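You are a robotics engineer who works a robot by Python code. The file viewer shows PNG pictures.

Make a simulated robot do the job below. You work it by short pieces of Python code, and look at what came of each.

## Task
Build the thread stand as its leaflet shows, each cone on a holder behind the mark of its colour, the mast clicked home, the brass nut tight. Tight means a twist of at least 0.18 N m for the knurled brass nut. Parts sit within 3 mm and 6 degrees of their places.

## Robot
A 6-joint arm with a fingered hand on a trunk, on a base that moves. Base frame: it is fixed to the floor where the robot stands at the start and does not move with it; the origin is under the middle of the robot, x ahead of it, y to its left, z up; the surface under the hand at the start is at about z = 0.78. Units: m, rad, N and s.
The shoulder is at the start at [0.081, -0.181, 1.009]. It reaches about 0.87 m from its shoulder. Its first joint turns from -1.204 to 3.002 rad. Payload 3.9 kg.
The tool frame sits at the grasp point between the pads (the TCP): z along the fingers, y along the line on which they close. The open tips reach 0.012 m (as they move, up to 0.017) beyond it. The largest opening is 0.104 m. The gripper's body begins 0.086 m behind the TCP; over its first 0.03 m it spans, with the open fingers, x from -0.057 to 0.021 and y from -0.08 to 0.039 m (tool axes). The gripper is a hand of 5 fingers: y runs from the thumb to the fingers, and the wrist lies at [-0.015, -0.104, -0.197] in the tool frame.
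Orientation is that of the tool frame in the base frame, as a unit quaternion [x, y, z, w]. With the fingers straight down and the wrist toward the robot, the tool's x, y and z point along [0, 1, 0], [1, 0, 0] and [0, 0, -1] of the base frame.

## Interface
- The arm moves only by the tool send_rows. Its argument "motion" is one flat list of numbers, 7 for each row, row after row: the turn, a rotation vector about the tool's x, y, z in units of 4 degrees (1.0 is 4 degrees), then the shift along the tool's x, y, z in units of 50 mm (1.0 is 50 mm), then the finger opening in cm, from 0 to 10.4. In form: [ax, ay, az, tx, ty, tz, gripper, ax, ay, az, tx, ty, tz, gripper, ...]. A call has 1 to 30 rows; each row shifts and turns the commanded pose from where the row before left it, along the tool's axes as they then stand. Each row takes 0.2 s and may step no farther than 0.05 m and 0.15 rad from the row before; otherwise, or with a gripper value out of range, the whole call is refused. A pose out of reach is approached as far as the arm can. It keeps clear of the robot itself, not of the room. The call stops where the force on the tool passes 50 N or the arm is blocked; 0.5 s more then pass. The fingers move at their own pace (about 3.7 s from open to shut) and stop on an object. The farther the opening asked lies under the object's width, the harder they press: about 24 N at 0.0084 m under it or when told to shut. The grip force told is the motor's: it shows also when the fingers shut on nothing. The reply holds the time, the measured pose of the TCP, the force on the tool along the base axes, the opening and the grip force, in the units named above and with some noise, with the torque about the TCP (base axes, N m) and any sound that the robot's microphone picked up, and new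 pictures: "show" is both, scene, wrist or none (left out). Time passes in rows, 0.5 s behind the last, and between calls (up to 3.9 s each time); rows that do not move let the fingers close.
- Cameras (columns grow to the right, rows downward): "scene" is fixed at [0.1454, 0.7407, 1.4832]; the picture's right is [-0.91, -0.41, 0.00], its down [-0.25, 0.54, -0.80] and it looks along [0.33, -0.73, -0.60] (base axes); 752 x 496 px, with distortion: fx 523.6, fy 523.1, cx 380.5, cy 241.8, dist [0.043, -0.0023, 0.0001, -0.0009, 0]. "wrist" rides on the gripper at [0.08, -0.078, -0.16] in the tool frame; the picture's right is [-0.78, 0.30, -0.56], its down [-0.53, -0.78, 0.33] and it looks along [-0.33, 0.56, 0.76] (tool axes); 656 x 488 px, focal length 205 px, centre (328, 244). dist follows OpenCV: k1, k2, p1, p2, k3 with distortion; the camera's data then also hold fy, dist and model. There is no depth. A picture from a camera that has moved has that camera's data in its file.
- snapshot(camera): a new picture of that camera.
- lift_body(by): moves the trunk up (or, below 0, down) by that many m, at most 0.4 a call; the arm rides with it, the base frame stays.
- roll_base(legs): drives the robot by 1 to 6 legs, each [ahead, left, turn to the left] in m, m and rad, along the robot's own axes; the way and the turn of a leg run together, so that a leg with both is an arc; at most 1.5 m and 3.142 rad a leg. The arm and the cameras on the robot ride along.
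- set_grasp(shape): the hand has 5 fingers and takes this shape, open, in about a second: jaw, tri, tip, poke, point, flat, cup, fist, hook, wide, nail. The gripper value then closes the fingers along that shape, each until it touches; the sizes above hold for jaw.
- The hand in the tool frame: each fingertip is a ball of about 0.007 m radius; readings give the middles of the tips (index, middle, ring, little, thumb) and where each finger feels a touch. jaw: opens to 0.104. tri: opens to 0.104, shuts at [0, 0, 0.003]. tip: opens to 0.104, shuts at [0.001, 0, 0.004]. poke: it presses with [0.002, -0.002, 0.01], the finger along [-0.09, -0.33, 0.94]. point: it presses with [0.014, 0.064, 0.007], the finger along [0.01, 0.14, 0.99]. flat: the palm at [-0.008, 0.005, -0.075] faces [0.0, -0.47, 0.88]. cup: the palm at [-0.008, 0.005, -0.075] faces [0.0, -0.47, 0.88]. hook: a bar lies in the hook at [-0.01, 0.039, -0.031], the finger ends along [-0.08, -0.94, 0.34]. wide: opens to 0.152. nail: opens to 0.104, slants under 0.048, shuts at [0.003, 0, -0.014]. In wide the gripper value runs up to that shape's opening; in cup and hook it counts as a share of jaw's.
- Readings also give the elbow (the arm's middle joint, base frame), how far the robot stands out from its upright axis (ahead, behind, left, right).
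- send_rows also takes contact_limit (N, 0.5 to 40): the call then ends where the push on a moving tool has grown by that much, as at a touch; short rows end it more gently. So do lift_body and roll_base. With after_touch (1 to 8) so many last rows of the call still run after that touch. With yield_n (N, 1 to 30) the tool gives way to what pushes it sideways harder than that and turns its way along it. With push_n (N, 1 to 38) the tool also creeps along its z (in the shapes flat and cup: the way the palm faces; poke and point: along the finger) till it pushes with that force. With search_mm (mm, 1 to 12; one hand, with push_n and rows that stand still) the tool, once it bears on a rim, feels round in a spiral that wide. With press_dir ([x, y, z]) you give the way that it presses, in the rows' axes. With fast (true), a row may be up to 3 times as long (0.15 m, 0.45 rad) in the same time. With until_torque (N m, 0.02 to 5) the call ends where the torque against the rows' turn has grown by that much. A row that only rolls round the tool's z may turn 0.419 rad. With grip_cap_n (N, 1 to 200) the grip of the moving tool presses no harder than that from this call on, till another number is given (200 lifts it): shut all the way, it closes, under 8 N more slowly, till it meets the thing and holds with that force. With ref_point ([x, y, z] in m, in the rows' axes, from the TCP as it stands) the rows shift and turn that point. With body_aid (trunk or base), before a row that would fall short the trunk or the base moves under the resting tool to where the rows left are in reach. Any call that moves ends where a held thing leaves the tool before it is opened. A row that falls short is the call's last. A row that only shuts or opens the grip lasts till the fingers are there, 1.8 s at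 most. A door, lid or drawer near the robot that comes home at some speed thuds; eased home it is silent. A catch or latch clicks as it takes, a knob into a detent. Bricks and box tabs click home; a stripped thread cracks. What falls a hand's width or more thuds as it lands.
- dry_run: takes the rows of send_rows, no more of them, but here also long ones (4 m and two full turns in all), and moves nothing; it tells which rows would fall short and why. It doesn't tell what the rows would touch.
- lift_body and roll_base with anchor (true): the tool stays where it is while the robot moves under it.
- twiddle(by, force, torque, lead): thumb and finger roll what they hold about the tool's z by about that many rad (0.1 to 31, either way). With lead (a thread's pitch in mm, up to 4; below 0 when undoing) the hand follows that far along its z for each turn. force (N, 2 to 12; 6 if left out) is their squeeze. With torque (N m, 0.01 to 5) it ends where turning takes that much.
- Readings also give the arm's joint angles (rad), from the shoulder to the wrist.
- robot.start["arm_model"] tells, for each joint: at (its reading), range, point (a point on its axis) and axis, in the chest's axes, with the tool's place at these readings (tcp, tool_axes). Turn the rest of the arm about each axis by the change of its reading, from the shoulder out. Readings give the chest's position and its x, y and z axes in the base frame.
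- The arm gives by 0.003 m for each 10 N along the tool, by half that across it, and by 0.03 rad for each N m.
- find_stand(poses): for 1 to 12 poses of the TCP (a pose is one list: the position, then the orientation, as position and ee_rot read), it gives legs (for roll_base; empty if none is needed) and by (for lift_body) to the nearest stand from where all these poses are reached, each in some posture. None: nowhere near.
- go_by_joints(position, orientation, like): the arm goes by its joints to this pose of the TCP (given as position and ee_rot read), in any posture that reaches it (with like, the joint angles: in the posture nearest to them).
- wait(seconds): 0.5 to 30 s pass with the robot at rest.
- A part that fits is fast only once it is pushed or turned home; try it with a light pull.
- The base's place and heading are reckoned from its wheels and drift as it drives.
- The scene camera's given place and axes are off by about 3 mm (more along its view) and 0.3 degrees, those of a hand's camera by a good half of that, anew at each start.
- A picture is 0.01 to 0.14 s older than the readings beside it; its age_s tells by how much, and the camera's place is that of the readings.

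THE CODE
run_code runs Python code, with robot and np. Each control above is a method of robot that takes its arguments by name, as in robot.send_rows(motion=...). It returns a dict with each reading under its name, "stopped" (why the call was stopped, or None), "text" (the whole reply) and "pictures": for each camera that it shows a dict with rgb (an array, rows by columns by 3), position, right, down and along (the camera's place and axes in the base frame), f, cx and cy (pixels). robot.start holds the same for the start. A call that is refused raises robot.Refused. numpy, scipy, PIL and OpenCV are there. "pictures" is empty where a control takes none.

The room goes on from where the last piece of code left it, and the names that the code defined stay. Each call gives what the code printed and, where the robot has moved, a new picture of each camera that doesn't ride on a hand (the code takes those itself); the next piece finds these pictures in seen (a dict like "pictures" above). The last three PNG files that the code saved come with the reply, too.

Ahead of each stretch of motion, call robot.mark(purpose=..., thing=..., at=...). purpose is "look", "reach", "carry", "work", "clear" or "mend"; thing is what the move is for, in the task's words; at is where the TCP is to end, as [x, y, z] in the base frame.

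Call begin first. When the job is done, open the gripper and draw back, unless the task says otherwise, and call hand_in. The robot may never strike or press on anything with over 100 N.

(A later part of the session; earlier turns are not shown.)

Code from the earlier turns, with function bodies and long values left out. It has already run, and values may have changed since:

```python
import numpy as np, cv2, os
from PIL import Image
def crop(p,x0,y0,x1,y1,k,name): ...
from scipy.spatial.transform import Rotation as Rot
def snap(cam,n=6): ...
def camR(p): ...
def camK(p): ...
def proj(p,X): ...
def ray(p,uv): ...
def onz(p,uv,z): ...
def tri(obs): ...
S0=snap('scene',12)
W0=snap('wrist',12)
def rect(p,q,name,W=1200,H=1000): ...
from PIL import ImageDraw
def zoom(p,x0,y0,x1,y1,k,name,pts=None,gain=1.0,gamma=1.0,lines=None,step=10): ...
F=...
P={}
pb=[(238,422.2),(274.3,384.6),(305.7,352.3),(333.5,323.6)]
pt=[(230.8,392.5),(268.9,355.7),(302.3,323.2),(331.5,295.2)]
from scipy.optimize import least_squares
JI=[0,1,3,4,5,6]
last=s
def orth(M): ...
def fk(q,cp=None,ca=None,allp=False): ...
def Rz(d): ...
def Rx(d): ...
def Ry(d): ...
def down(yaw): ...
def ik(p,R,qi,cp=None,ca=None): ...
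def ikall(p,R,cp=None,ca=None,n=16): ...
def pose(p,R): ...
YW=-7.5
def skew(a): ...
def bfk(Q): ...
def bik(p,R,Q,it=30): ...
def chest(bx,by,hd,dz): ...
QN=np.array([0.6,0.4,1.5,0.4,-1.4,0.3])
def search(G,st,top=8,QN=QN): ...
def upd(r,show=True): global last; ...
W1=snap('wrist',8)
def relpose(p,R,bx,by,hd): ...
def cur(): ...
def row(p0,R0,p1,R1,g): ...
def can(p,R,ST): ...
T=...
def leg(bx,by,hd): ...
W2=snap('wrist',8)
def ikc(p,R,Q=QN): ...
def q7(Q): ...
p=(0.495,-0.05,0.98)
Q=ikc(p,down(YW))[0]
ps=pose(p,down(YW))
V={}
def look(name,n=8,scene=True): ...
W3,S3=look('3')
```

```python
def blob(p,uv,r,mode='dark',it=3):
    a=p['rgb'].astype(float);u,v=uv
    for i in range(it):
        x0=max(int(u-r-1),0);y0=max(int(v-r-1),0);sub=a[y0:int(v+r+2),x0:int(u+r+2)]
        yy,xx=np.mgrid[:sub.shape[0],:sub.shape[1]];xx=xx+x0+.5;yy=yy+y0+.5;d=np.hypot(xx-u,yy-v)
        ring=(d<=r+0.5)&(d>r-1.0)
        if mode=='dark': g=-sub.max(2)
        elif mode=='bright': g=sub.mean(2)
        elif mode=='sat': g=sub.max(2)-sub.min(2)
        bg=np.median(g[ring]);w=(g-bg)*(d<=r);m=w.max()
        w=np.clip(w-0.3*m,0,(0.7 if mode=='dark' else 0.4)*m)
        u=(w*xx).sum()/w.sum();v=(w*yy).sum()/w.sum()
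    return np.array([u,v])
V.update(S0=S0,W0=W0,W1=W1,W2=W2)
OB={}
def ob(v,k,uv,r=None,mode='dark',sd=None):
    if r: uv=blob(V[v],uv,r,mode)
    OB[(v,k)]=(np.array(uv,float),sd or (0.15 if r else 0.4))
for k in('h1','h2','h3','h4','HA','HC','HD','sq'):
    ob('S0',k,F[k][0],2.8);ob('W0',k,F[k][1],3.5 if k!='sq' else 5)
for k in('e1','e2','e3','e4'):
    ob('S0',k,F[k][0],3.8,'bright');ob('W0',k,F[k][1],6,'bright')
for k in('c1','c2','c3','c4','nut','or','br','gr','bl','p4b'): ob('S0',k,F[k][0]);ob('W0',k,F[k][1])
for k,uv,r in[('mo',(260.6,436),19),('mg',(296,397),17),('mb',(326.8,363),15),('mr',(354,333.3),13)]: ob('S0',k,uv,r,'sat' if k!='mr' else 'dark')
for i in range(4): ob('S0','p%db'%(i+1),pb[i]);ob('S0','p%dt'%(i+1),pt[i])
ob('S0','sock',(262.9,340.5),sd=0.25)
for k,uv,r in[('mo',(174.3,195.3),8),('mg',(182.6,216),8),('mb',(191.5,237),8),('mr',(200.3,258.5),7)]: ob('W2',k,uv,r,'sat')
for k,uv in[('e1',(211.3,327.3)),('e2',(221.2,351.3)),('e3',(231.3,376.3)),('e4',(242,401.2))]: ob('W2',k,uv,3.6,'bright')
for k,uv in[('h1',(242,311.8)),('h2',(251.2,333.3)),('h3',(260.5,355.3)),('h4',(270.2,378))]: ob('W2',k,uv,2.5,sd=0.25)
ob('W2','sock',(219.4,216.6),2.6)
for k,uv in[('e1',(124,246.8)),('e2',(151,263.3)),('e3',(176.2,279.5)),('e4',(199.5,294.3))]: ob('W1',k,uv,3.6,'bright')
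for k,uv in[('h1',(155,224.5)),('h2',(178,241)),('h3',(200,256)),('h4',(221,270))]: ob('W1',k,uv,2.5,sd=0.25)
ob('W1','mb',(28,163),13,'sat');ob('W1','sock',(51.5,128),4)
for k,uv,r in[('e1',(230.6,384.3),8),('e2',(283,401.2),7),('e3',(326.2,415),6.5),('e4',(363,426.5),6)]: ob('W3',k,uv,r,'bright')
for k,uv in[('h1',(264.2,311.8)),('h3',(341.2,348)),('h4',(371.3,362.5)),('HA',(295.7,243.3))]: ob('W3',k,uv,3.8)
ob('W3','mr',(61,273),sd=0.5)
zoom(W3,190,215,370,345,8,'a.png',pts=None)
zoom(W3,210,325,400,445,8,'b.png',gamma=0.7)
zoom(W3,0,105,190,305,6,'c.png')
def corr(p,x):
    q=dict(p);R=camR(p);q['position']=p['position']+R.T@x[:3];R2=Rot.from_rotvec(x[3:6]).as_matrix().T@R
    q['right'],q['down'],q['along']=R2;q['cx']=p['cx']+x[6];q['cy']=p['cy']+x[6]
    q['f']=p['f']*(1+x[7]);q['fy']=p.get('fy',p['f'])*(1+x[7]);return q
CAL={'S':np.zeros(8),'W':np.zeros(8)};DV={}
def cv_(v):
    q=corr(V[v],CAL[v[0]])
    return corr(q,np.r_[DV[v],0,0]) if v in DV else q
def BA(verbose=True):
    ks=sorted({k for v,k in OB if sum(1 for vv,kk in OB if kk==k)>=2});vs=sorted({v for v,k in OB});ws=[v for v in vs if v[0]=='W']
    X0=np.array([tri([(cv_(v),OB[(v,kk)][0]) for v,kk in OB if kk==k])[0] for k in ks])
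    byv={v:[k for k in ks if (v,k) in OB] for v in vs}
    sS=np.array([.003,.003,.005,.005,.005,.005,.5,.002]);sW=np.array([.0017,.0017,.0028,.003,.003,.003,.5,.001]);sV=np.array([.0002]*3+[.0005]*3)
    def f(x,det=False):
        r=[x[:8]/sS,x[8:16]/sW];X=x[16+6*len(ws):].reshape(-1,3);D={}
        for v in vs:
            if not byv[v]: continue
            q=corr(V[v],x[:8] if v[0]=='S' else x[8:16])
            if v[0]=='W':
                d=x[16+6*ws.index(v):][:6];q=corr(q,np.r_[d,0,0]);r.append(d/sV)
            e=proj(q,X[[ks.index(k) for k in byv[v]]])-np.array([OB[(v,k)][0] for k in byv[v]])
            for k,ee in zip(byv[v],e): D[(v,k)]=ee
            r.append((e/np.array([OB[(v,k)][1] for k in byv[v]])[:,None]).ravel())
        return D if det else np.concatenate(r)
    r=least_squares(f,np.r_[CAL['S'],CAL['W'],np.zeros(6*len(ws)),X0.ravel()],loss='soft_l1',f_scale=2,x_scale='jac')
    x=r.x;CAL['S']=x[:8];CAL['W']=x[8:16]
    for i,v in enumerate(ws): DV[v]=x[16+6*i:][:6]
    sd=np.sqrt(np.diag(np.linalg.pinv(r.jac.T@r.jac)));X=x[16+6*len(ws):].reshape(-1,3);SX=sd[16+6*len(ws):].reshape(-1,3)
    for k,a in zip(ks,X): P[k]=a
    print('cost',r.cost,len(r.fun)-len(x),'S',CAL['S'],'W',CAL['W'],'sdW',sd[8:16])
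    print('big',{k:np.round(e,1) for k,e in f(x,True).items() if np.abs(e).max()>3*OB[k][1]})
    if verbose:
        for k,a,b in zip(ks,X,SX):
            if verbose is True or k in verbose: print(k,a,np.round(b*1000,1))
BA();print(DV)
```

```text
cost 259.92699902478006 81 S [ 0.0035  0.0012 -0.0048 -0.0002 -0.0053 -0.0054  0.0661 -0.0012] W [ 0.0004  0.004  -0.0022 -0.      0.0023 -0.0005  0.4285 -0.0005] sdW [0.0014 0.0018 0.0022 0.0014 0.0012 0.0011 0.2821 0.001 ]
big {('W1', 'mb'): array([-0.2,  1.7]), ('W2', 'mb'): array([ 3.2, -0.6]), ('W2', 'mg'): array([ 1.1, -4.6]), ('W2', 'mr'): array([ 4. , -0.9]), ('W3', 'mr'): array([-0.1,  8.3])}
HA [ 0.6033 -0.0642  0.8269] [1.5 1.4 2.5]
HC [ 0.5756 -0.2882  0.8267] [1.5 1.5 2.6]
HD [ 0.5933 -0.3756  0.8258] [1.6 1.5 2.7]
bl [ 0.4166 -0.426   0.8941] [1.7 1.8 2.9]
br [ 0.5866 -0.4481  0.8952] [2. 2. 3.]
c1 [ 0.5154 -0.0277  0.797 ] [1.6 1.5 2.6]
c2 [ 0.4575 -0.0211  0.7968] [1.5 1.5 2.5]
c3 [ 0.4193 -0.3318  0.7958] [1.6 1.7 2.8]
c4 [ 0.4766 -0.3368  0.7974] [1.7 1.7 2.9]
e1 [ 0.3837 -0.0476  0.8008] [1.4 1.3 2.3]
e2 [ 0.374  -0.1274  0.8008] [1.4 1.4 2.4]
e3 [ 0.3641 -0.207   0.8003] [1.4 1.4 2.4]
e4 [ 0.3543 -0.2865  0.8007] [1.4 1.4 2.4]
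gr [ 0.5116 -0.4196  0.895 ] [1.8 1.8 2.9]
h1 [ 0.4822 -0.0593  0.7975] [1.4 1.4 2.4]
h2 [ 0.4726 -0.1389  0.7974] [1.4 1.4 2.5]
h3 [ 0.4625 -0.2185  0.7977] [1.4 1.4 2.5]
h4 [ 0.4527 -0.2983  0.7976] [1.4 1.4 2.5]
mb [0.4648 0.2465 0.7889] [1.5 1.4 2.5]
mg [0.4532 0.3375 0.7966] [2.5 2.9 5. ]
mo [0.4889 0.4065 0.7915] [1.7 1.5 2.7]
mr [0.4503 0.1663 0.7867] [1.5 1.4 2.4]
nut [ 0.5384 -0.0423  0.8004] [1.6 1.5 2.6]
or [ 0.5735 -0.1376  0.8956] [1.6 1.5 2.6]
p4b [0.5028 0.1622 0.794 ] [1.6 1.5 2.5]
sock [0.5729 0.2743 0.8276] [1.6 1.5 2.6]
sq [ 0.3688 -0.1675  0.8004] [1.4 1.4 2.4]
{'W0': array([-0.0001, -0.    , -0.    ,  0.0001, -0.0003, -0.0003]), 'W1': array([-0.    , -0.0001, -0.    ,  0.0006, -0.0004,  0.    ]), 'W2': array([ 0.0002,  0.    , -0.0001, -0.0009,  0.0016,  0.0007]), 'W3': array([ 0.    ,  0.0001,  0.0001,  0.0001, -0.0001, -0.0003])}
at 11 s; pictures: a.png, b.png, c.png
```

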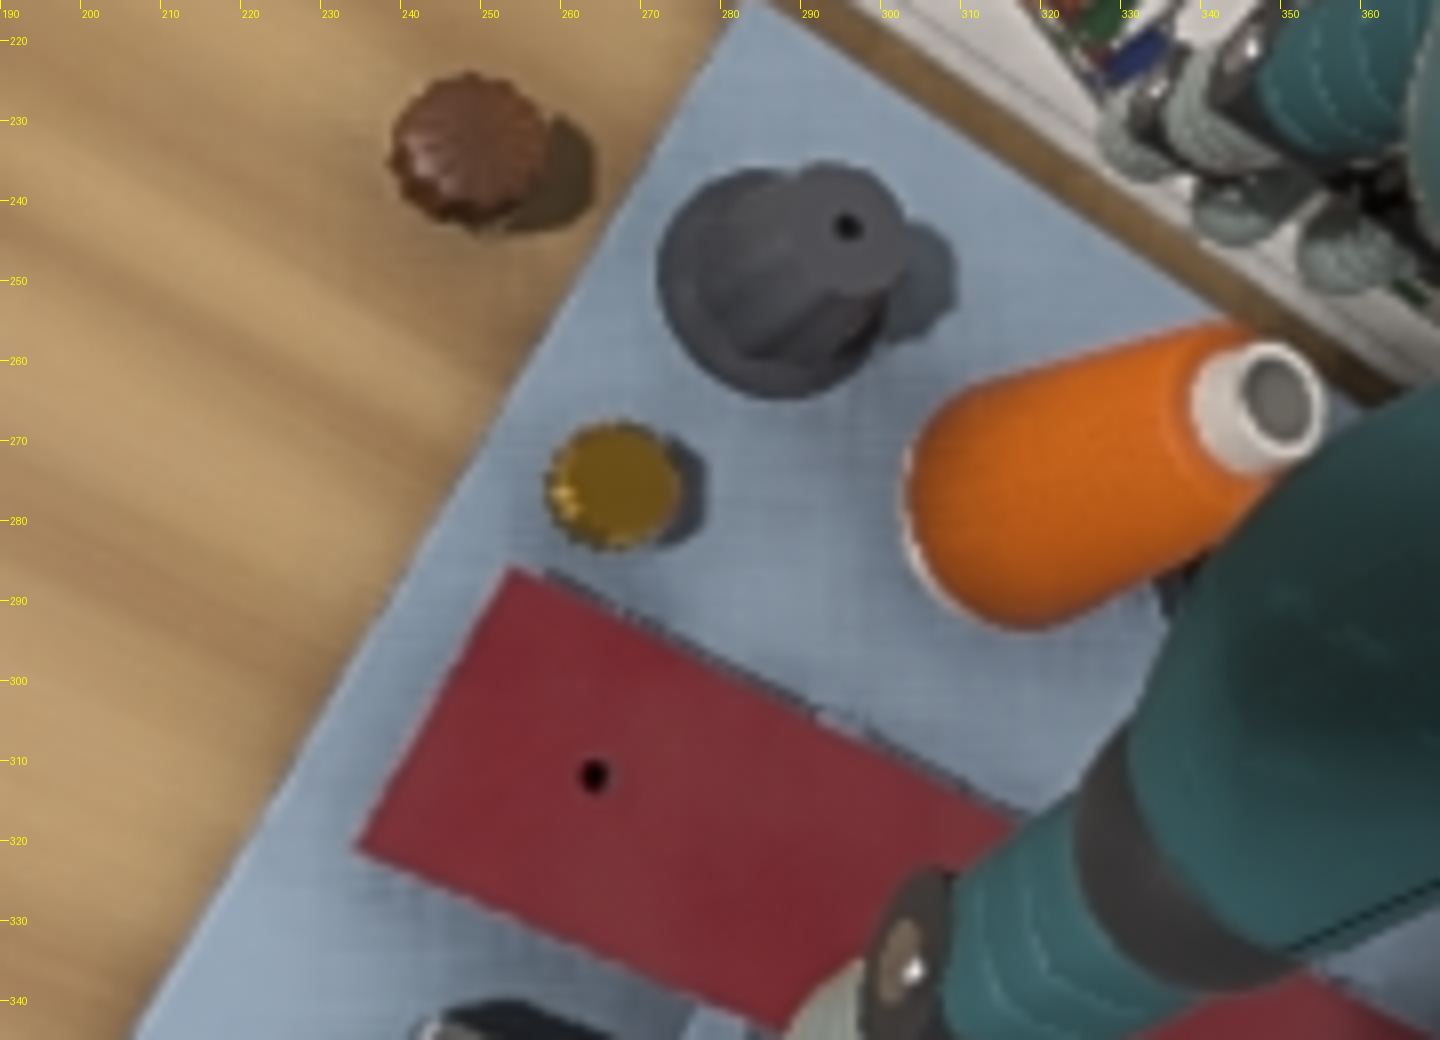

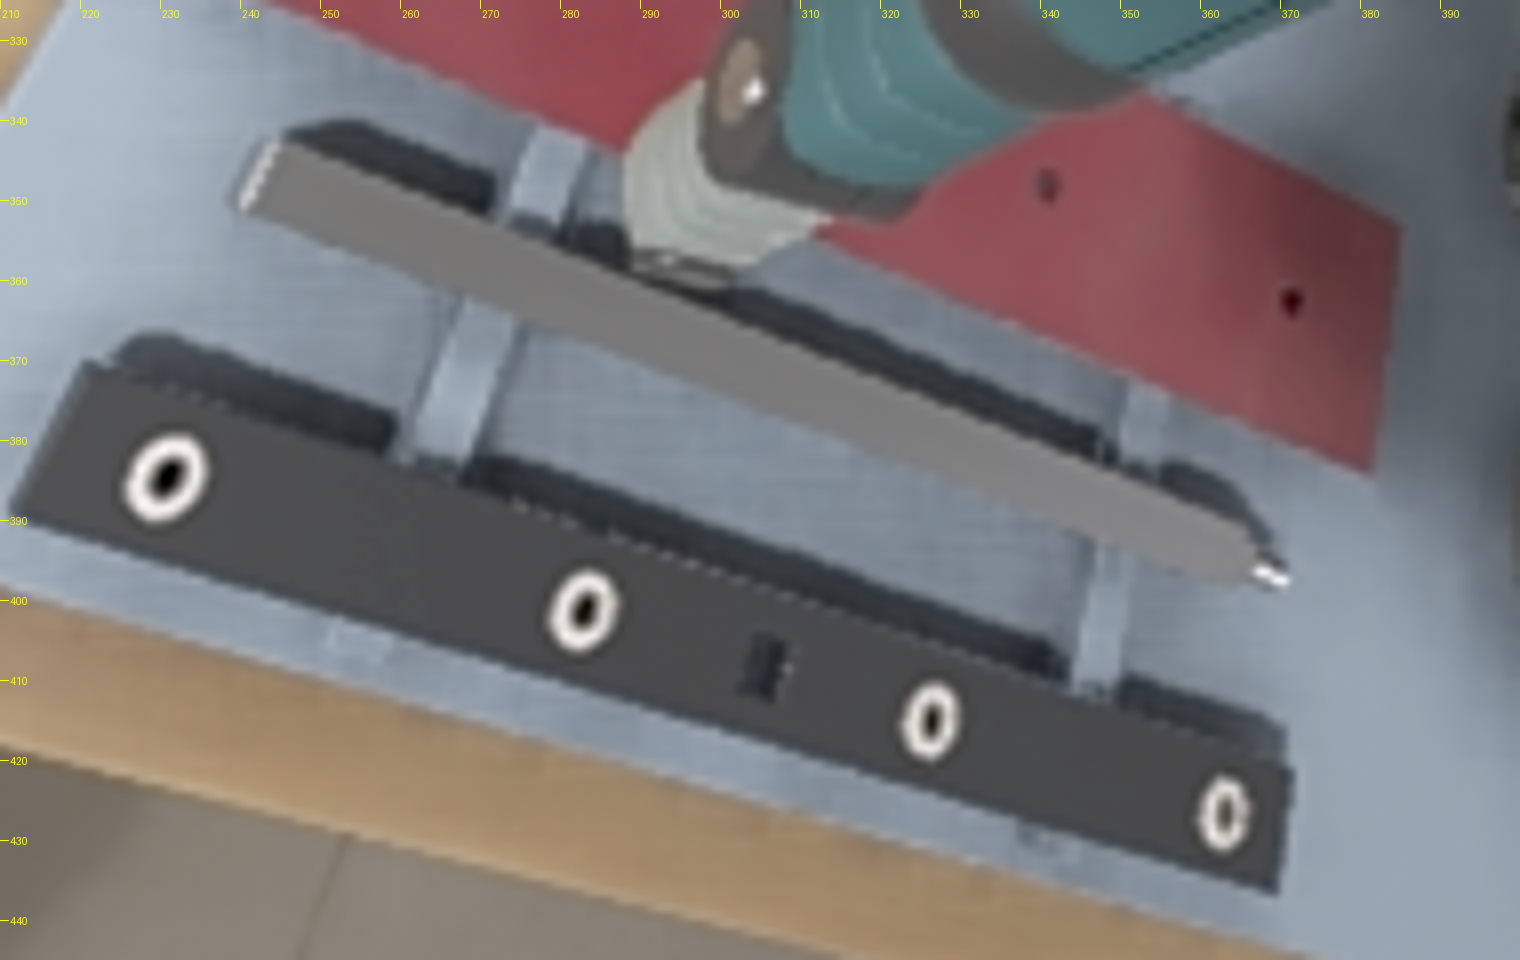

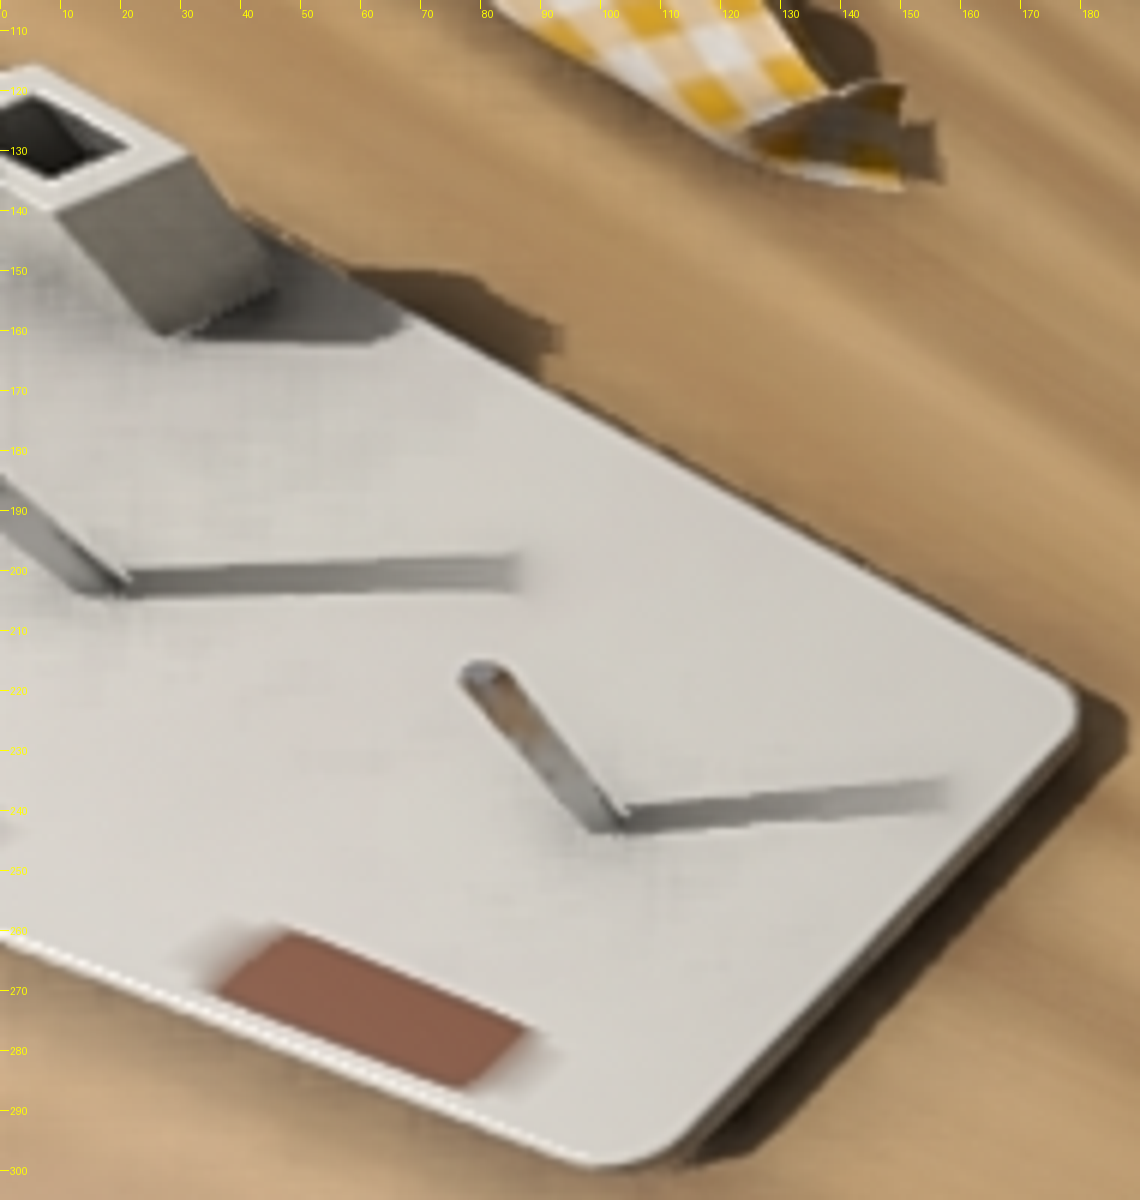

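```python
for k in list(OB):
    if k[1] in('mo','mg','mb','mr'): del OB[k]
for k,uv in dict(c1=(253.8,285.4),c2=(234.2,321),c3=(381.8,384.4),c4=(385.2,353.2),nut=(266.8,275.7),p4b=(100.8,241),p4t=(80.2,217),p3b=(16.5,201.5)).items(): ob('W3',k,uv)
ob('W3','or',(349.6,264.8));ob('W3','sq',(305.7,408.4))
BA()
def ortho(p,c,yaw,z,hw,hh,res,name,gamma=1,grid=0.01):
    # view from above; picture right = -v (base right), picture up = +u (away)
    u=Rz(yaw)@[1,0,0];v=Rz(yaw)@[0,1,0];W=int(2*hw/res);H=int(2*hh/res)
    yy,xx=np.mgrid[:H,:W];X=np.array([c[0],c[1],z])+(hh-(yy.ravel()[:,None]+.5)*res)*u+(hw-(xx.ravel()[:,None]+.5)*res)*v
    uv=(proj(p,X)-0.5).reshape(H,W,2).astype(np.float32);a=cv2.remap(p['rgb'],uv[...,0],uv[...,1],cv2.INTER_CUBIC)
    im=Image.fromarray(((a/255.)**gamma*255).astype(np.uint8));d=ImageDraw.Draw(im)
    for t in np.arange(-int(hw/grid),int(hw/grid)+1)*grid: d.line([((hw-t)/res,0),((hw-t)/res,6)],fill=(255,255,0));d.text(((hw-t)/res-6,7),'%d'%round(t*1000),fill=(255,255,0))
    for t in np.arange(-int(hh/grid),int(hh/grid)+1)*grid: d.line([(0,(hh-t)/res),(6,(hh-t)/res)],fill=(255,255,0));d.text((8,(hh-t)/res-5),'%d'%round(t*1000),fill=(255,255,0))
    if name: im.save(name)
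    return a
SC=np.mean([P['h%d'%i] for i in(1,2,3,4)],0);d=P['h1']-P['h4'];SY=np.degrees(np.arctan2(-d[0],d[1]));print(SC,SY,np.linalg.norm(d))
ortho(cv_('W3'),SC-[0.035,0,0],SY,0.8045,0.18,0.085,0.00022,'a.png',0.8)
ortho(cv_('W0'),SC-[0.035,0,0],SY,0.8045,0.18,0.085,0.00022,'b.png',0.8)
tips=cur()[0]+np.array(last['fingertips'])@cur()[1].T
def circ(c,r,n=(0,0,1),m=40):
    n=np.array(n,float);n/=np.linalg.norm(n);a=np.cross(n,[1,0.1,0]);a/=np.linalg.norm(a);b=np.cross(n,a);t=np.linspace(0,2*np.pi,m)[:,None];return np.array(c)+r*(np.cos(t)*a+np.sin(t)*b)
def balls(p,tips): return [circ(t,0.007,t-p['position']) for t in tips]
zoom(cv_('S3'),340,100,450,210,9,'c.png',lines=balls(cv_('S3'),tips),gamma=0.7)
```

```text
cost 25.550563131774076 91 S [ 0.0005  0.0014 -0.0047  0.0002 -0.0026 -0.0037  0.072  -0.0013] W [ 0.0005  0.0033 -0.0022 -0.0002  0.0011 -0.      0.0059 -0.0006] sdW [0.0013 0.0015 0.0021 0.0013 0.0012 0.001  0.2599 0.001 ]
big {}
HA [ 0.6034 -0.0647  0.8269] [1.2 1.2 2.4]
HC [ 0.5753 -0.2891  0.8266] [1.3 1.3 2.6]
HD [ 0.5927 -0.3767  0.8259] [1.3 1.3 2.7]
bl [ 0.416  -0.4267  0.8942] [1.4 1.6 2.8]
br [ 0.5857 -0.4489  0.8954] [1.8 1.9 3. ]
c1 [ 0.5156 -0.0282  0.7971] [1.2 1.2 2.5]
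c2 [ 0.4579 -0.0213  0.7968] [1.2 1.2 2.4]
c3 [ 0.4196 -0.3328  0.7953] [1.3 1.5 2.6]
c4 [ 0.4766 -0.3377  0.7967] [1.3 1.5 2.7]
e1 [ 0.3836 -0.0477  0.8007] [1.1 1.1 2.3]
e2 [ 0.3738 -0.1277  0.8007] [1.1 1.1 2.3]
e3 [ 0.3638 -0.2074  0.8001] [1.1 1.1 2.3]
e4 [ 0.354  -0.287   0.8004] [1.1 1.1 2.4]
gr [ 0.5109 -0.4204  0.8951] [1.6 1.7 2.9]
h1 [ 0.4822 -0.0596  0.7975] [1.1 1.1 2.4]
h2 [ 0.4725 -0.1393  0.7973] [1.2 1.1 2.4]
h3 [ 0.4624 -0.2191  0.7975] [1.1 1.1 2.4]
h4 [ 0.4525 -0.2991  0.7974] [1.2 1.2 2.4]
nut [ 0.5382 -0.0424  0.8001] [1.3 1.2 2.5]
or [ 0.5731 -0.1383  0.8957] [1.3 1.3 2.5]
p3b [0.5139 0.2416 0.7934] [1.2 1.3 2.4]
p4b [0.5033 0.1619 0.7944] [1.2 1.2 2.5]
p4t [0.5029 0.1616 0.8633] [1.2 1.2 2.4]
sock [0.5731 0.2742 0.8281] [1.3 1.3 2.5]
sq [ 0.3687 -0.1677  0.8002] [1.1 1.1 2.3]
[ 0.4674 -0.1793  0.7974] -7.078371661326373 0.24128851062745554
at 11 s; pictures: a.png, b.png, c.png
```

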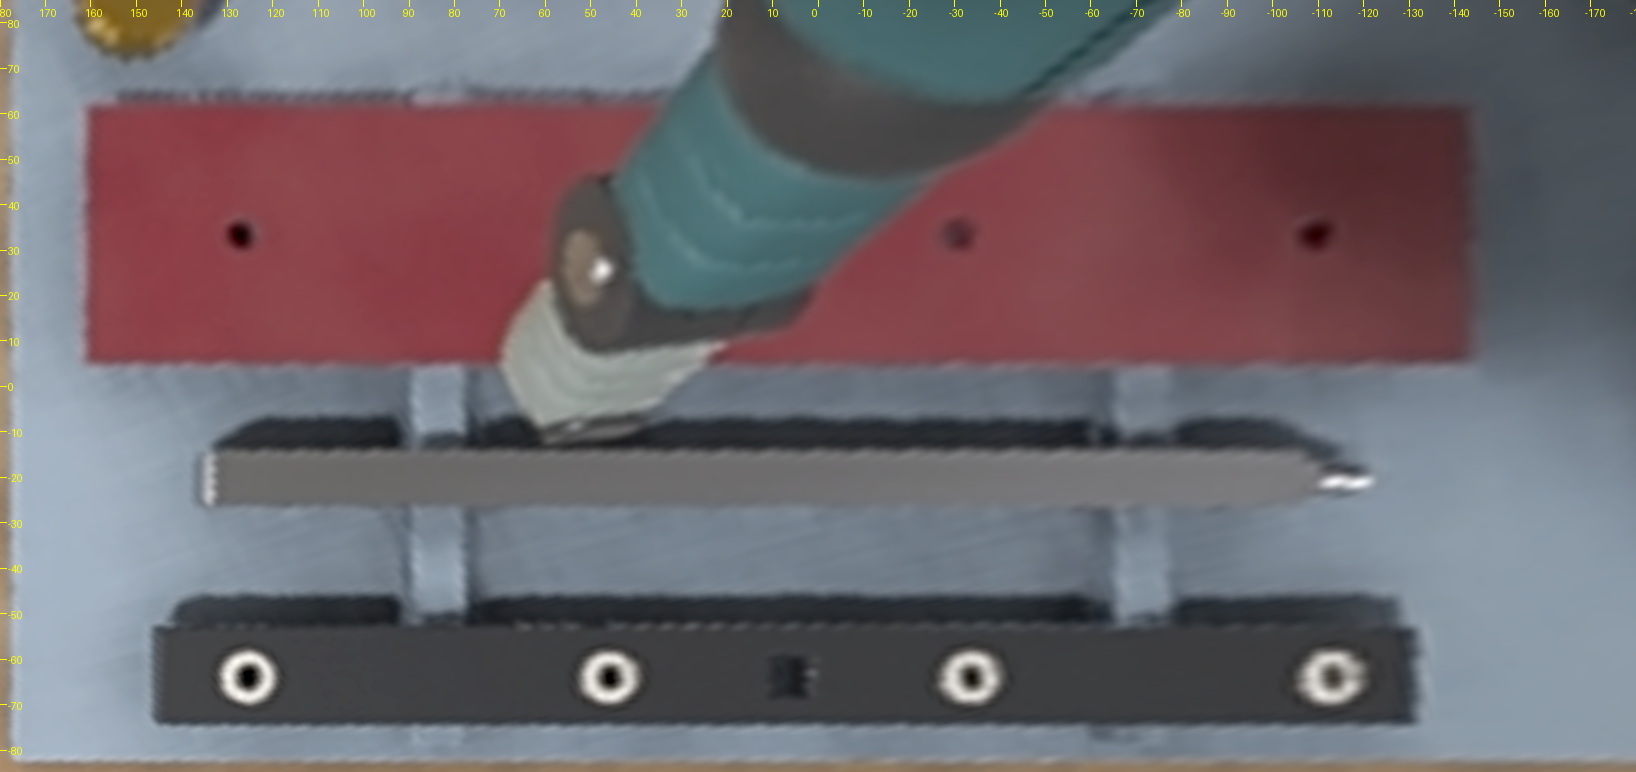

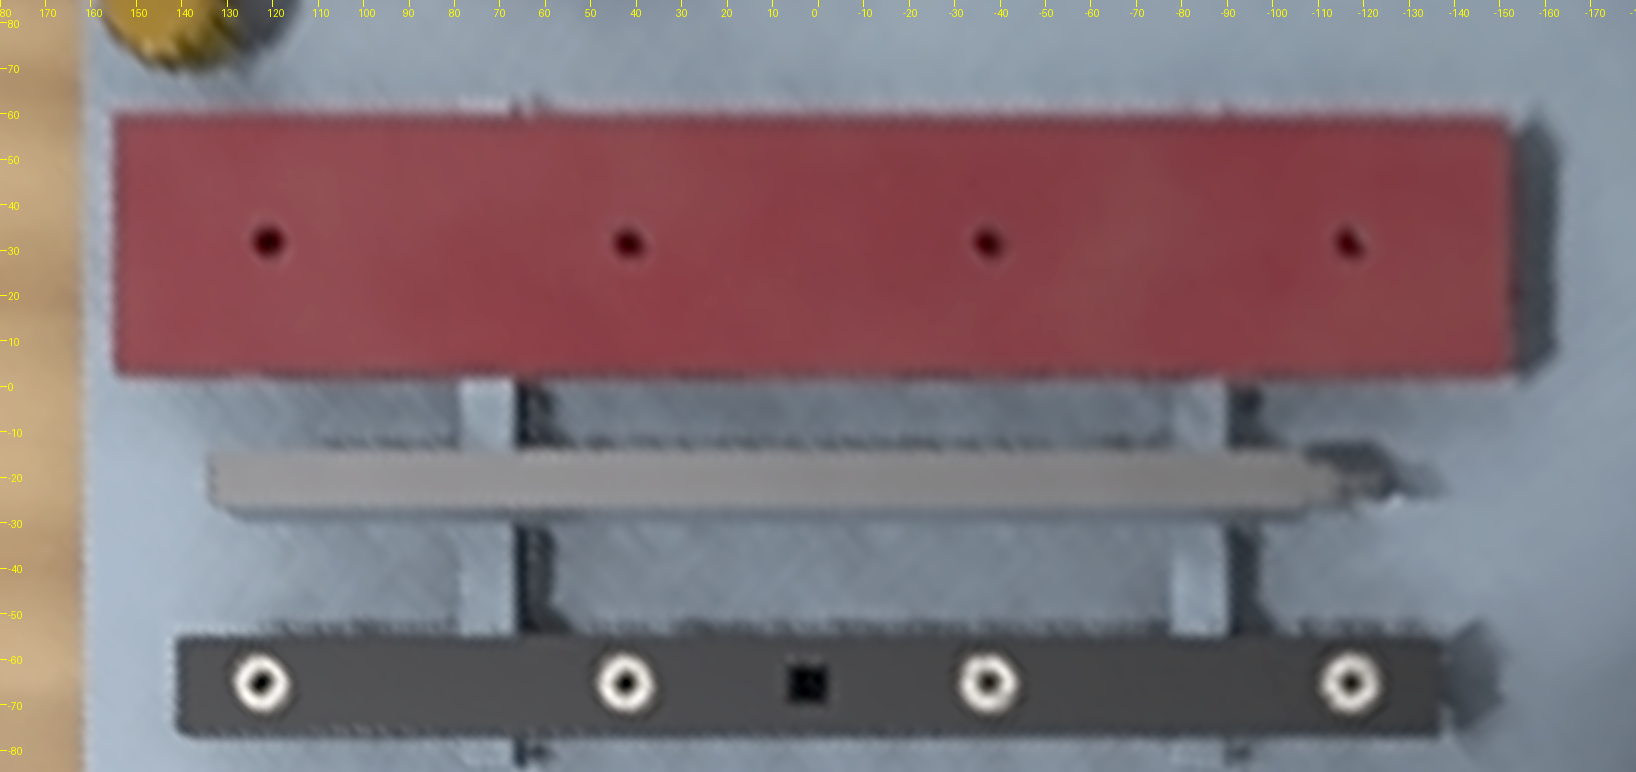

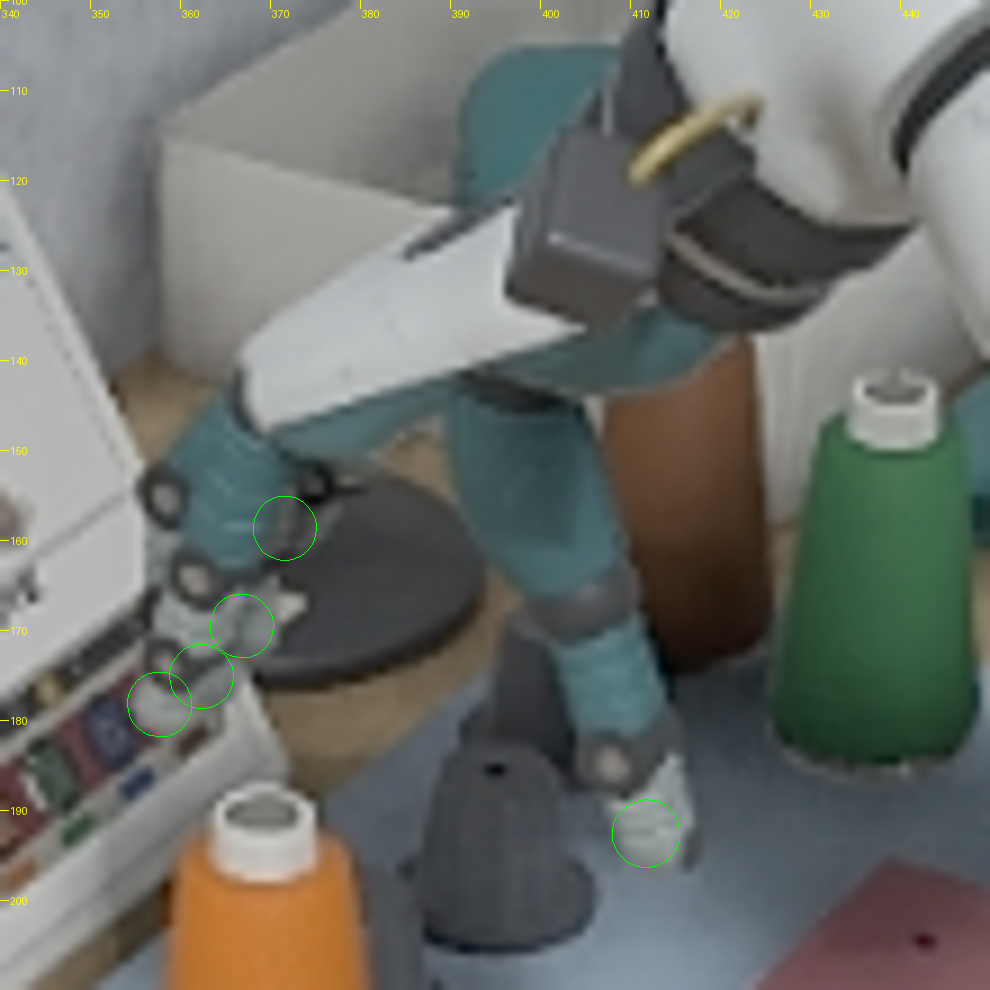

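```python
from scipy.spatial.transform import Slerp
from scipy.ndimage import gaussian_filter1d
GR=[10.4]
def plan(wps,g=None,v=0.04,w=0.13,rnd=0.02,gend=0.8,start=None,ease=True):
    p0,R0=start or cur();Pp=[p0];Rr=[R0]
    for x in wps:
        if isinstance(x,tuple) and len(x)==2: Pp.append(np.array(x[0],float));Rr.append(x[1])
        else: Pp.append(np.array(x,float));Rr.append(Rr[-1])
    Pp=np.array(Pp);ro=Rot.from_matrix(Rr)
    L=np.maximum(np.maximum(np.linalg.norm(np.diff(Pp,axis=0),axis=1)/v,(ro[1:]*ro[:-1].inv()).magnitude()/w),1e-4)
    T=np.r_[0,np.cumsum(L)];N=600;t=np.linspace(0,T[-1],N)
    X=np.c_[np.stack([np.interp(t,T,Pp[:,i]) for i in range(3)],1),(Slerp(T,ro)(np.clip(t,0,T[-1]))*ro[0].inv()).as_rotvec()]
    if len(wps)>1 and rnd>0:
        sg=min(rnd/v/T[-1]*N,N/5);Xe=np.r_[2*X[0]-X[:0:-1],X,2*X[-1]-X[-2::-1]];X=gaussian_filter1d(Xe,sg,axis=0)[N-1:2*N-1]
    n=1
    while True:
        i=np.arange(n);pr=np.minimum(np.minimum((i+0.8)/2.2,(n-1-i+0.6)/2.6),1) if ease else np.ones(n)
        if pr.sum()>=T[-1]: break
        n+=1
    ss=np.cumsum(pr)/pr.sum();g0=GR[0];g=g0 if g is None else g
    rows=[];pa,Ra=p0,R0;poses=[]
    for j,u in enumerate(ss):
        x=np.array([np.interp(u*T[-1],t,X[:,i]) for i in range(6)]);pb_=x[:3];Rb=Rot.from_rotvec(x[3:]).as_matrix()@R0
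        rows.append(row(pa,Ra,pb_,Rb,g0+(g-g0)*min(1,(j+1)/max(n*gend,1e-6))));pa,Ra=pb_,Rb;poses.append((pb_,Rb))
    return rows,poses
def brief(r):
    skip=('ee_rot','shape','elbow','robot x','stands out','chest','trunk')
    print(' | '.join(l for l in r['text'].split('\n') if not l.startswith(skip)))
    R=Rot.from_quat(r['ee_rot']).as_matrix();print('   yaw %.2f'%np.degrees(np.arctan2(R[1,1],R[0,1])),'z',R[:,2],'stopped',r['stopped'])
def flat(rows): return [float(x) for r in rows for x in r]
def send(rows,**kw):
    r=upd(robot.send_rows(motion=flat(rows),**kw),False);GR[0]=rows[-1][6];brief(r);return r
def dry(rows): return robot.dry_run(motion=flat(rows))['text'].split('\n')[0]
def go(wps,g=None,v=0.04,w=0.13,rnd=0.02,gend=0.8,ease=True,hold=0,**kw):
    rows,_=plan(wps,g,v,w,rnd,gend,ease=ease);t=dry(rows)
    if 'row ' in t and 'would fall short: row' in t: raise RuntimeError(t)
    return send(rows+[[0]*6+[rows[-1][6]]]*hold,**kw)
def still(n,g=None,**kw): return send([[0]*6+[GR[0] if g is None else g]]*n,**kw)
gp=SC+Rz(SY)@[0,-0.031,0]
rows,_=plan([((0.478,-0.15,0.895),down(SY)),((gp[0],gp[1],0.832),down(SY))],6.5);print(len(rows),dry(rows))
go([((0.478,-0.15,0.895),down(SY)),((gp[0],gp[1],0.832),down(SY))],6.5);print(gp)
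W4,S4=look('4')
def tipsw(): return cur()[0]+np.array(last['fingertips'])@cur()[1].T
zoom(cv_('W4'),50,100,500,450,3.5,'a.png',pts=list(P.values()),lines=balls(cv_('W4'),tipsw()),step=20)
zoom(cv_('S4'),370,150,480,260,9,'c.png',lines=balls(cv_('S4'),tipsw()),gamma=0.7)
```

```text
8 would fall short: row 3, 4 (row 3: the arm can't take that pose from this posture; short by 0.013 m and 0.0 rad; another posture of the arm reaches the last pose; with body_aid the robot looks for a place from which the rows are in reach)
Traceback (most recent call last):
  File "code18", line 42, in <module>
    go([((0.478,-0.15,0.895),down(SY)),((gp[0],gp[1],0.832),down(SY))],6.5);print(gp)
    ~~^^^^^^^^^^^^^^^^^^^^^^^^^^^^^^^^^^^^^^^^^^^^^^^^^^^^^^^^^^^^^^^^^^^^^
  File "code18", line 37, in go
    if 'row ' in t and 'would fall short: row' in t: raise RuntimeError(t)
                                                     ^^^^^^^^^^^^^^^^^^^^^
RuntimeError: would fall short: row 3, 4 (row 3: the arm can't take that pose from this posture; short by 0.013 m and 0.0 rad; another posture of the arm reaches the last pose; with body_aid the robot looks for a place from which the rows are in reach)
at 11 s; pictures: scene
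```

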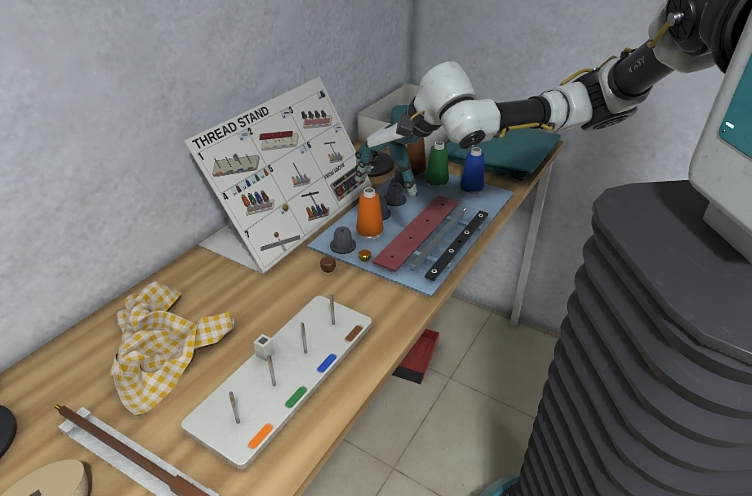

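```python
def chk(poses):
    Q=np.array(last['joint angles'])[JI];out=[]
    for p,R in poses:
        Q,e,sv,mg=ikc(p,R,Q);out.append(round(float(sv),3) if e<1e-3 else -round(float(e),3))
    return out,np.round(Q,2)
wp=[((0.472,-0.105,0.875),down(SY)),((gp[0],gp[1],0.828),down(SY))]
rows,ps=plan(wp,6.5,v=0.035);print(chk(ps),dry(rows))
go(wp,6.5,v=0.035,gend=0.5);print(gp)
W4,S4=look('4')
def tipsw(): return cur()[0]+np.array(last['fingertips'])@cur()[1].T
zoom(cv_('W4'),50,100,500,450,3.5,'a.png',pts=list(P.values()),lines=balls(cv_('W4'),tipsw()),step=20)
zoom(cv_('S4'),370,150,480,260,9,'c.png',lines=balls(cv_('S4'),tipsw()),gamma=0.7)
```

```text
([0.042, 0.045, 0.052, 0.059, 0.06, 0.055, 0.05, 0.048, 0.047], array([-0.73,  1.02,  1.67,  0.08, -0.58,  1.44])) every row is in reach
time_s: 13.2 | position: [0.4616, -0.2101, 0.8306] | force: [-0.6, 0.6, -0.8] | moment: [0.04, 0.03, 0.01] | finger_gap: 0.0677 | finger_force: 0.0 | fingertips: [[0.0061, 0.0398, 0.0046], [-0.0108, 0.0399, 0.0049], [-0.0272, 0.0403, 0.0], [-0.0431, 0.0428, -0.0117], [-0.0004, -0.0396, 0.0032]] | joint angles: [-0.766, 1.045, 0.0, 1.698, 0.04, -0.592, 1.511] | joints allow a turn about the tool's z of: [2.269, -0.524]
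   yaw -7.38 z [ 0.003   0.0026 -1.    ] stopped None
[ 0.4636 -0.2101  0.7974]
at 13 s; pictures: scene, a.png, c.png
```

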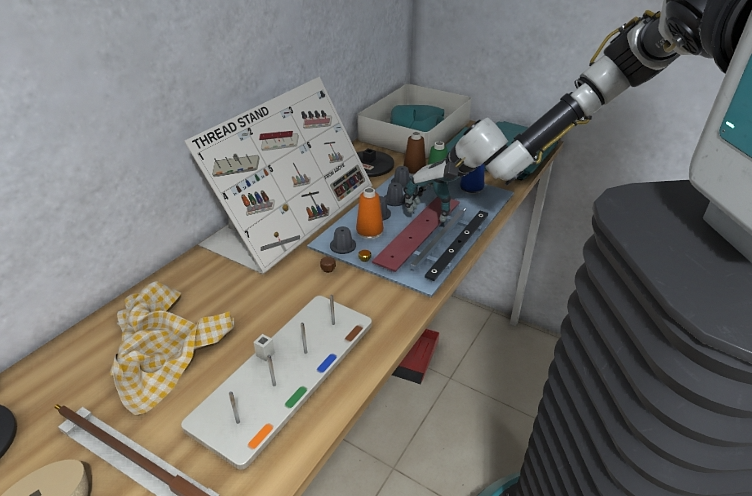

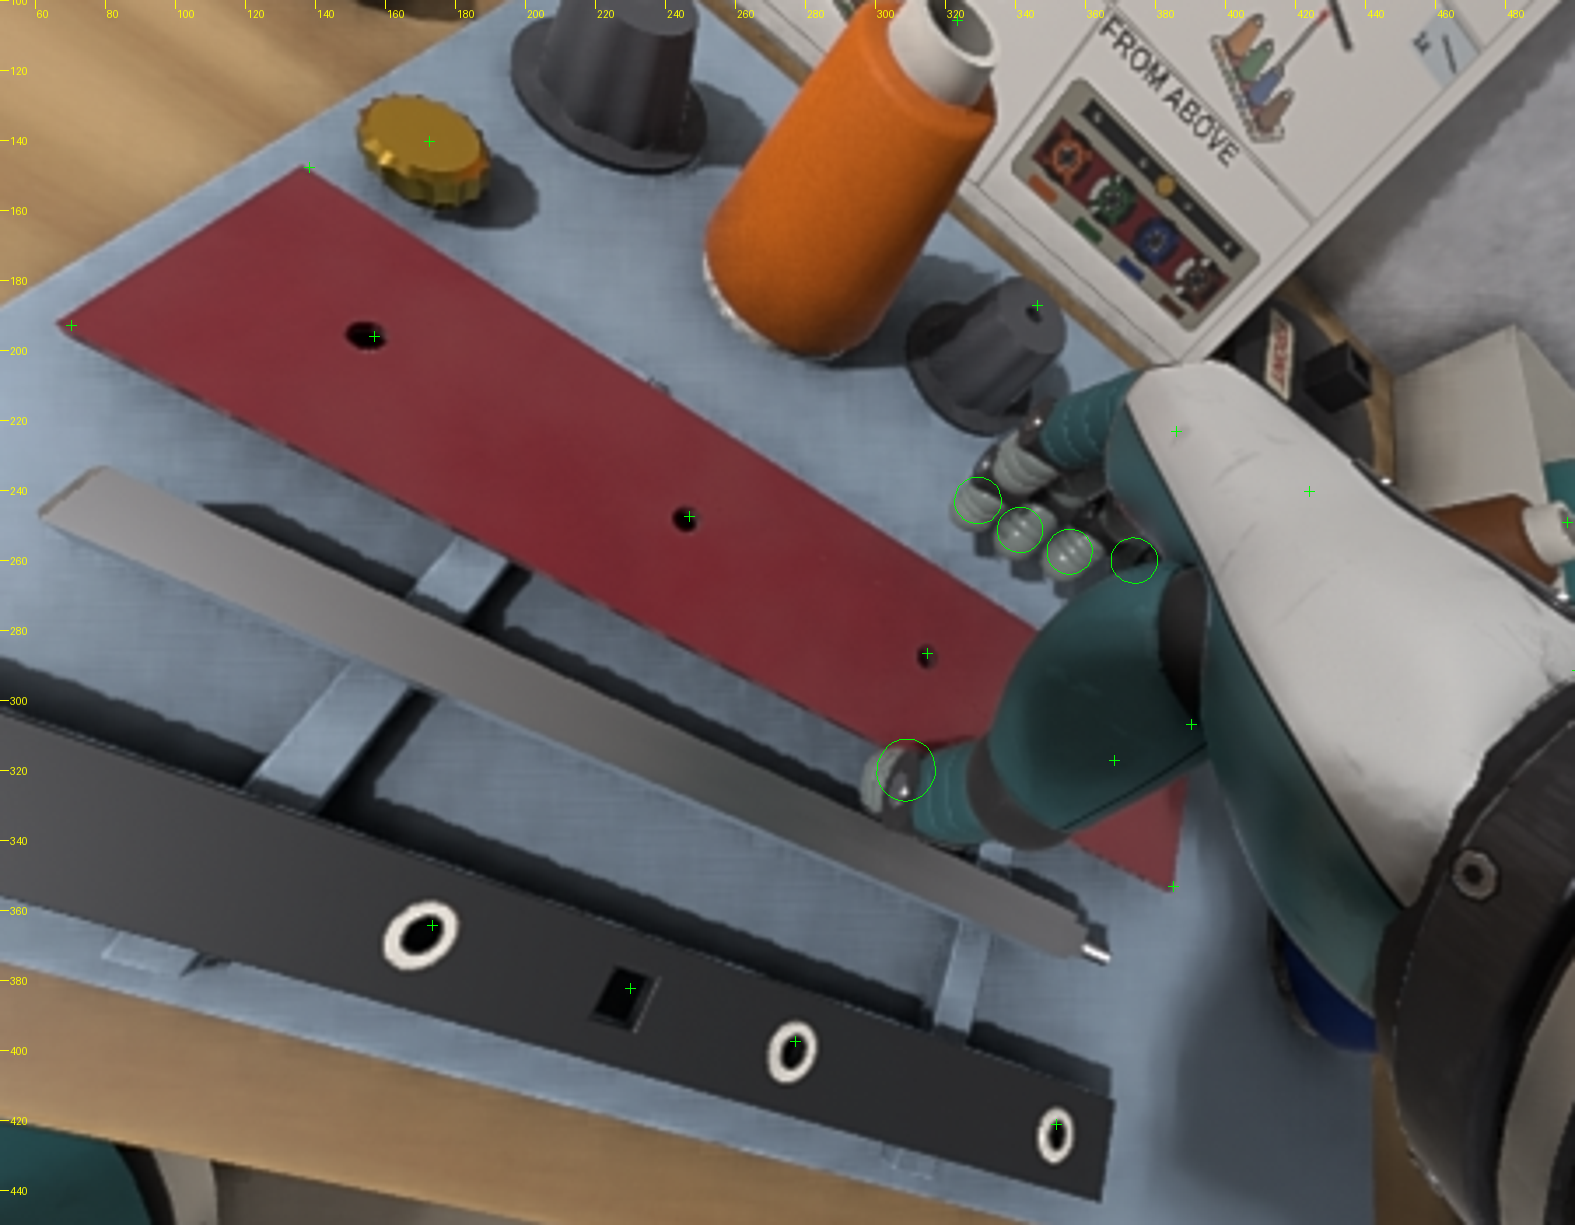

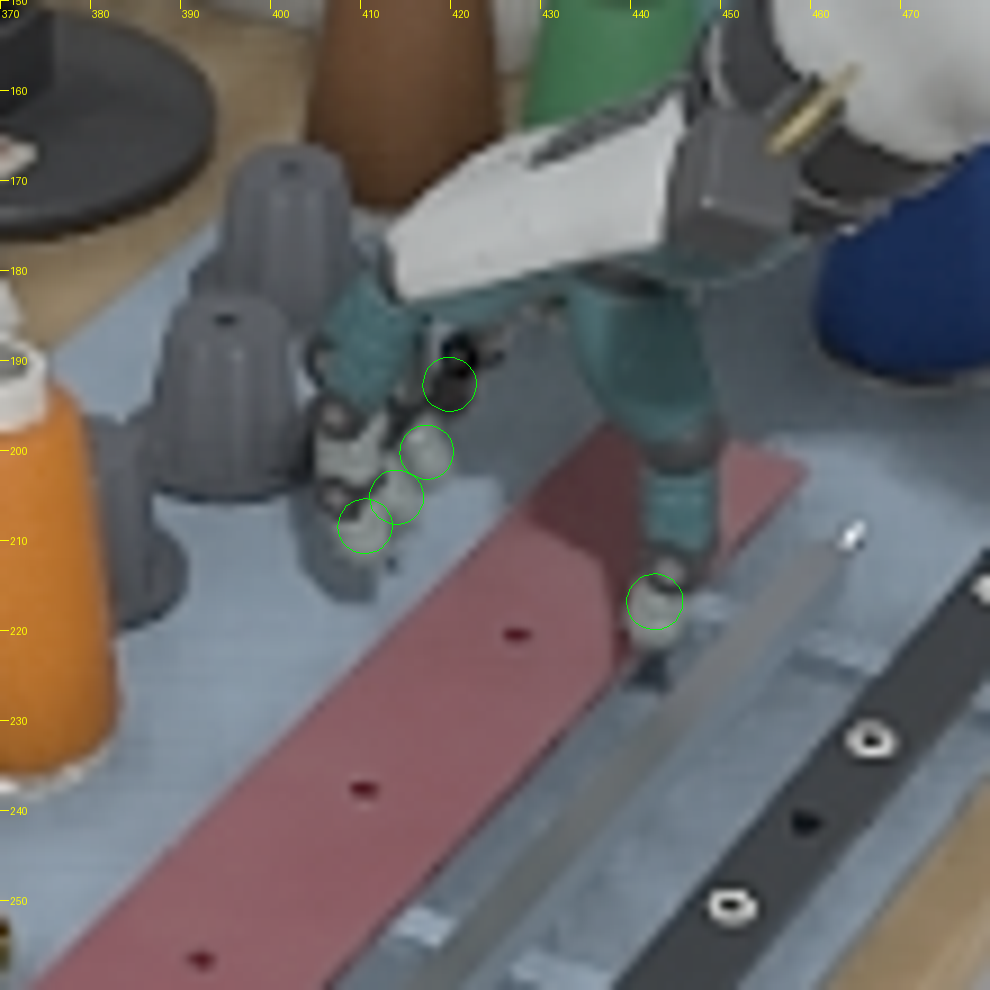

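```python
for k,uv,r in[('h1',(154.3,195.7),9),('h2',(245.6,248.3),6.5),('h3',(314.8,287.6),5.5),('HB',(345.5,189.5),4)]: ob('W4',k,uv,r)
ob('W0','HB',(242.8,174.6),3)
for k,uv,r in[('e2',(170.3,367),14),('e3',(276.4,400.5),11),('e4',(351.7,424.3),10)]: ob('W4',k,uv,r,'bright',sd=0.3)
for k,uv in dict(c1=(136.3,146.8),c2=(65.8,192),c3=(385,355),nut=(170.3,139.2),sq=(229,385.3)).items(): ob('W4',k,uv,sd=0.5)
BA();print(DV)
zoom(cv_('W4'),280,210,400,350,8,'a.png',pts=list(P.values()),lines=balls(cv_('W4'),tipsw()),gamma=0.7)
zoom(cv_('W4'),320,100,420,210,10,'b.png')
SC=np.mean([P['h%d'%i] for i in(1,2,3,4)],0);d=P['h1']-P['h4'];SY=np.degrees(np.arctan2(-d[0],d[1]));print(SC,SY,np.linalg.norm(d))
ortho(cv_('W4'),SC,SY,SC[2],0.18,0.11,0.00022,'c.png',0.8);
```

```text
cost 46.24447339801836 114 S [-0.0002  0.0001 -0.0022 -0.0007 -0.0014 -0.0037  0.0404 -0.0009] W [ 0.0012  0.0032  0.0001 -0.0018 -0.0004 -0.0001  0.0095 -0.0024] sdW [0.0014 0.0014 0.002  0.0012 0.001  0.0011 0.2373 0.0015]
big {}
HA [ 0.6027 -0.0654  0.8267] [1.2 1.2 2.3]
HB [ 0.5842 -0.2148  0.8265] [1.3 1.3 2.3]
HC [ 0.5744 -0.2894  0.8264] [1.3 1.3 2.4]
HD [ 0.5917 -0.3766  0.8256] [1.4 1.4 2.5]
bl [ 0.4156 -0.4267  0.8939] [1.4 1.7 2.7]
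br [ 0.5847 -0.4488  0.8949] [1.8 1.9 2.8]
c1 [ 0.5154 -0.0291  0.7975] [1.2 1.2 2.3]
c2 [ 0.4578 -0.0219  0.7973] [1.2 1.2 2.3]
c3 [ 0.4189 -0.3328  0.7951] [1.2 1.5 2.5]
c4 [ 0.4759 -0.3377  0.7965] [1.3 1.6 2.6]
e1 [ 0.3835 -0.0483  0.8008] [1.1 1.1 2.2]
e2 [ 0.3735 -0.1281  0.8008] [1.1 1.1 2.2]
e3 [ 0.3635 -0.2078  0.8001] [1.1 1.1 2.2]
e4 [ 0.3536 -0.2872  0.8004] [1.1 1.2 2.2]
gr [ 0.5102 -0.4204  0.8948] [1.6 1.7 2.7]
h1 [ 0.4819 -0.0603  0.7976] [1.1 1.2 2.2]
h2 [ 0.4718 -0.1399  0.7972] [1.2 1.2 2.3]
h3 [ 0.4618 -0.2194  0.7973] [1.1 1.2 2.3]
h4 [ 0.4519 -0.2992  0.7973] [1.2 1.2 2.3]
nut [ 0.5376 -0.0429  0.8006] [1.3 1.2 2.3]
or [ 0.5726 -0.139   0.8952] [1.3 1.3 2.4]
p3b [0.5138 0.2401 0.7933] [1.3 1.3 2.3]
p4b [0.5031 0.1607 0.7946] [1.2 1.3 2.4]
p4t [0.5029 0.1602 0.8631] [1.2 1.3 2.3]
sock [0.5726 0.273  0.8285] [1.3 1.3 2.4]
sq [ 0.3686 -0.1683  0.8002] [1.1 1.1 2.2]
{'W0': array([-0.0003,  0.0001, -0.0001, -0.0002, -0.0008, -0.0002]), 'W1': array([ 0.    , -0.0002, -0.    ,  0.0008, -0.    ,  0.0008]), 'W2': array([ 0.0001,  0.    ,  0.    , -0.0001,  0.0006, -0.0001]), 'W3': array([ 0.    ,  0.0003, -0.0003, -0.0011, -0.0001,  0.    ]), 'W4': array([ 0.0001, -0.0001,  0.0006,  0.0004,  0.0002, -0.0004])}
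[ 0.4668 -0.1797  0.7973] -7.162733451484988 0.24079445681940675
at 13 s; pictures: a.png, b.png, c.png
```

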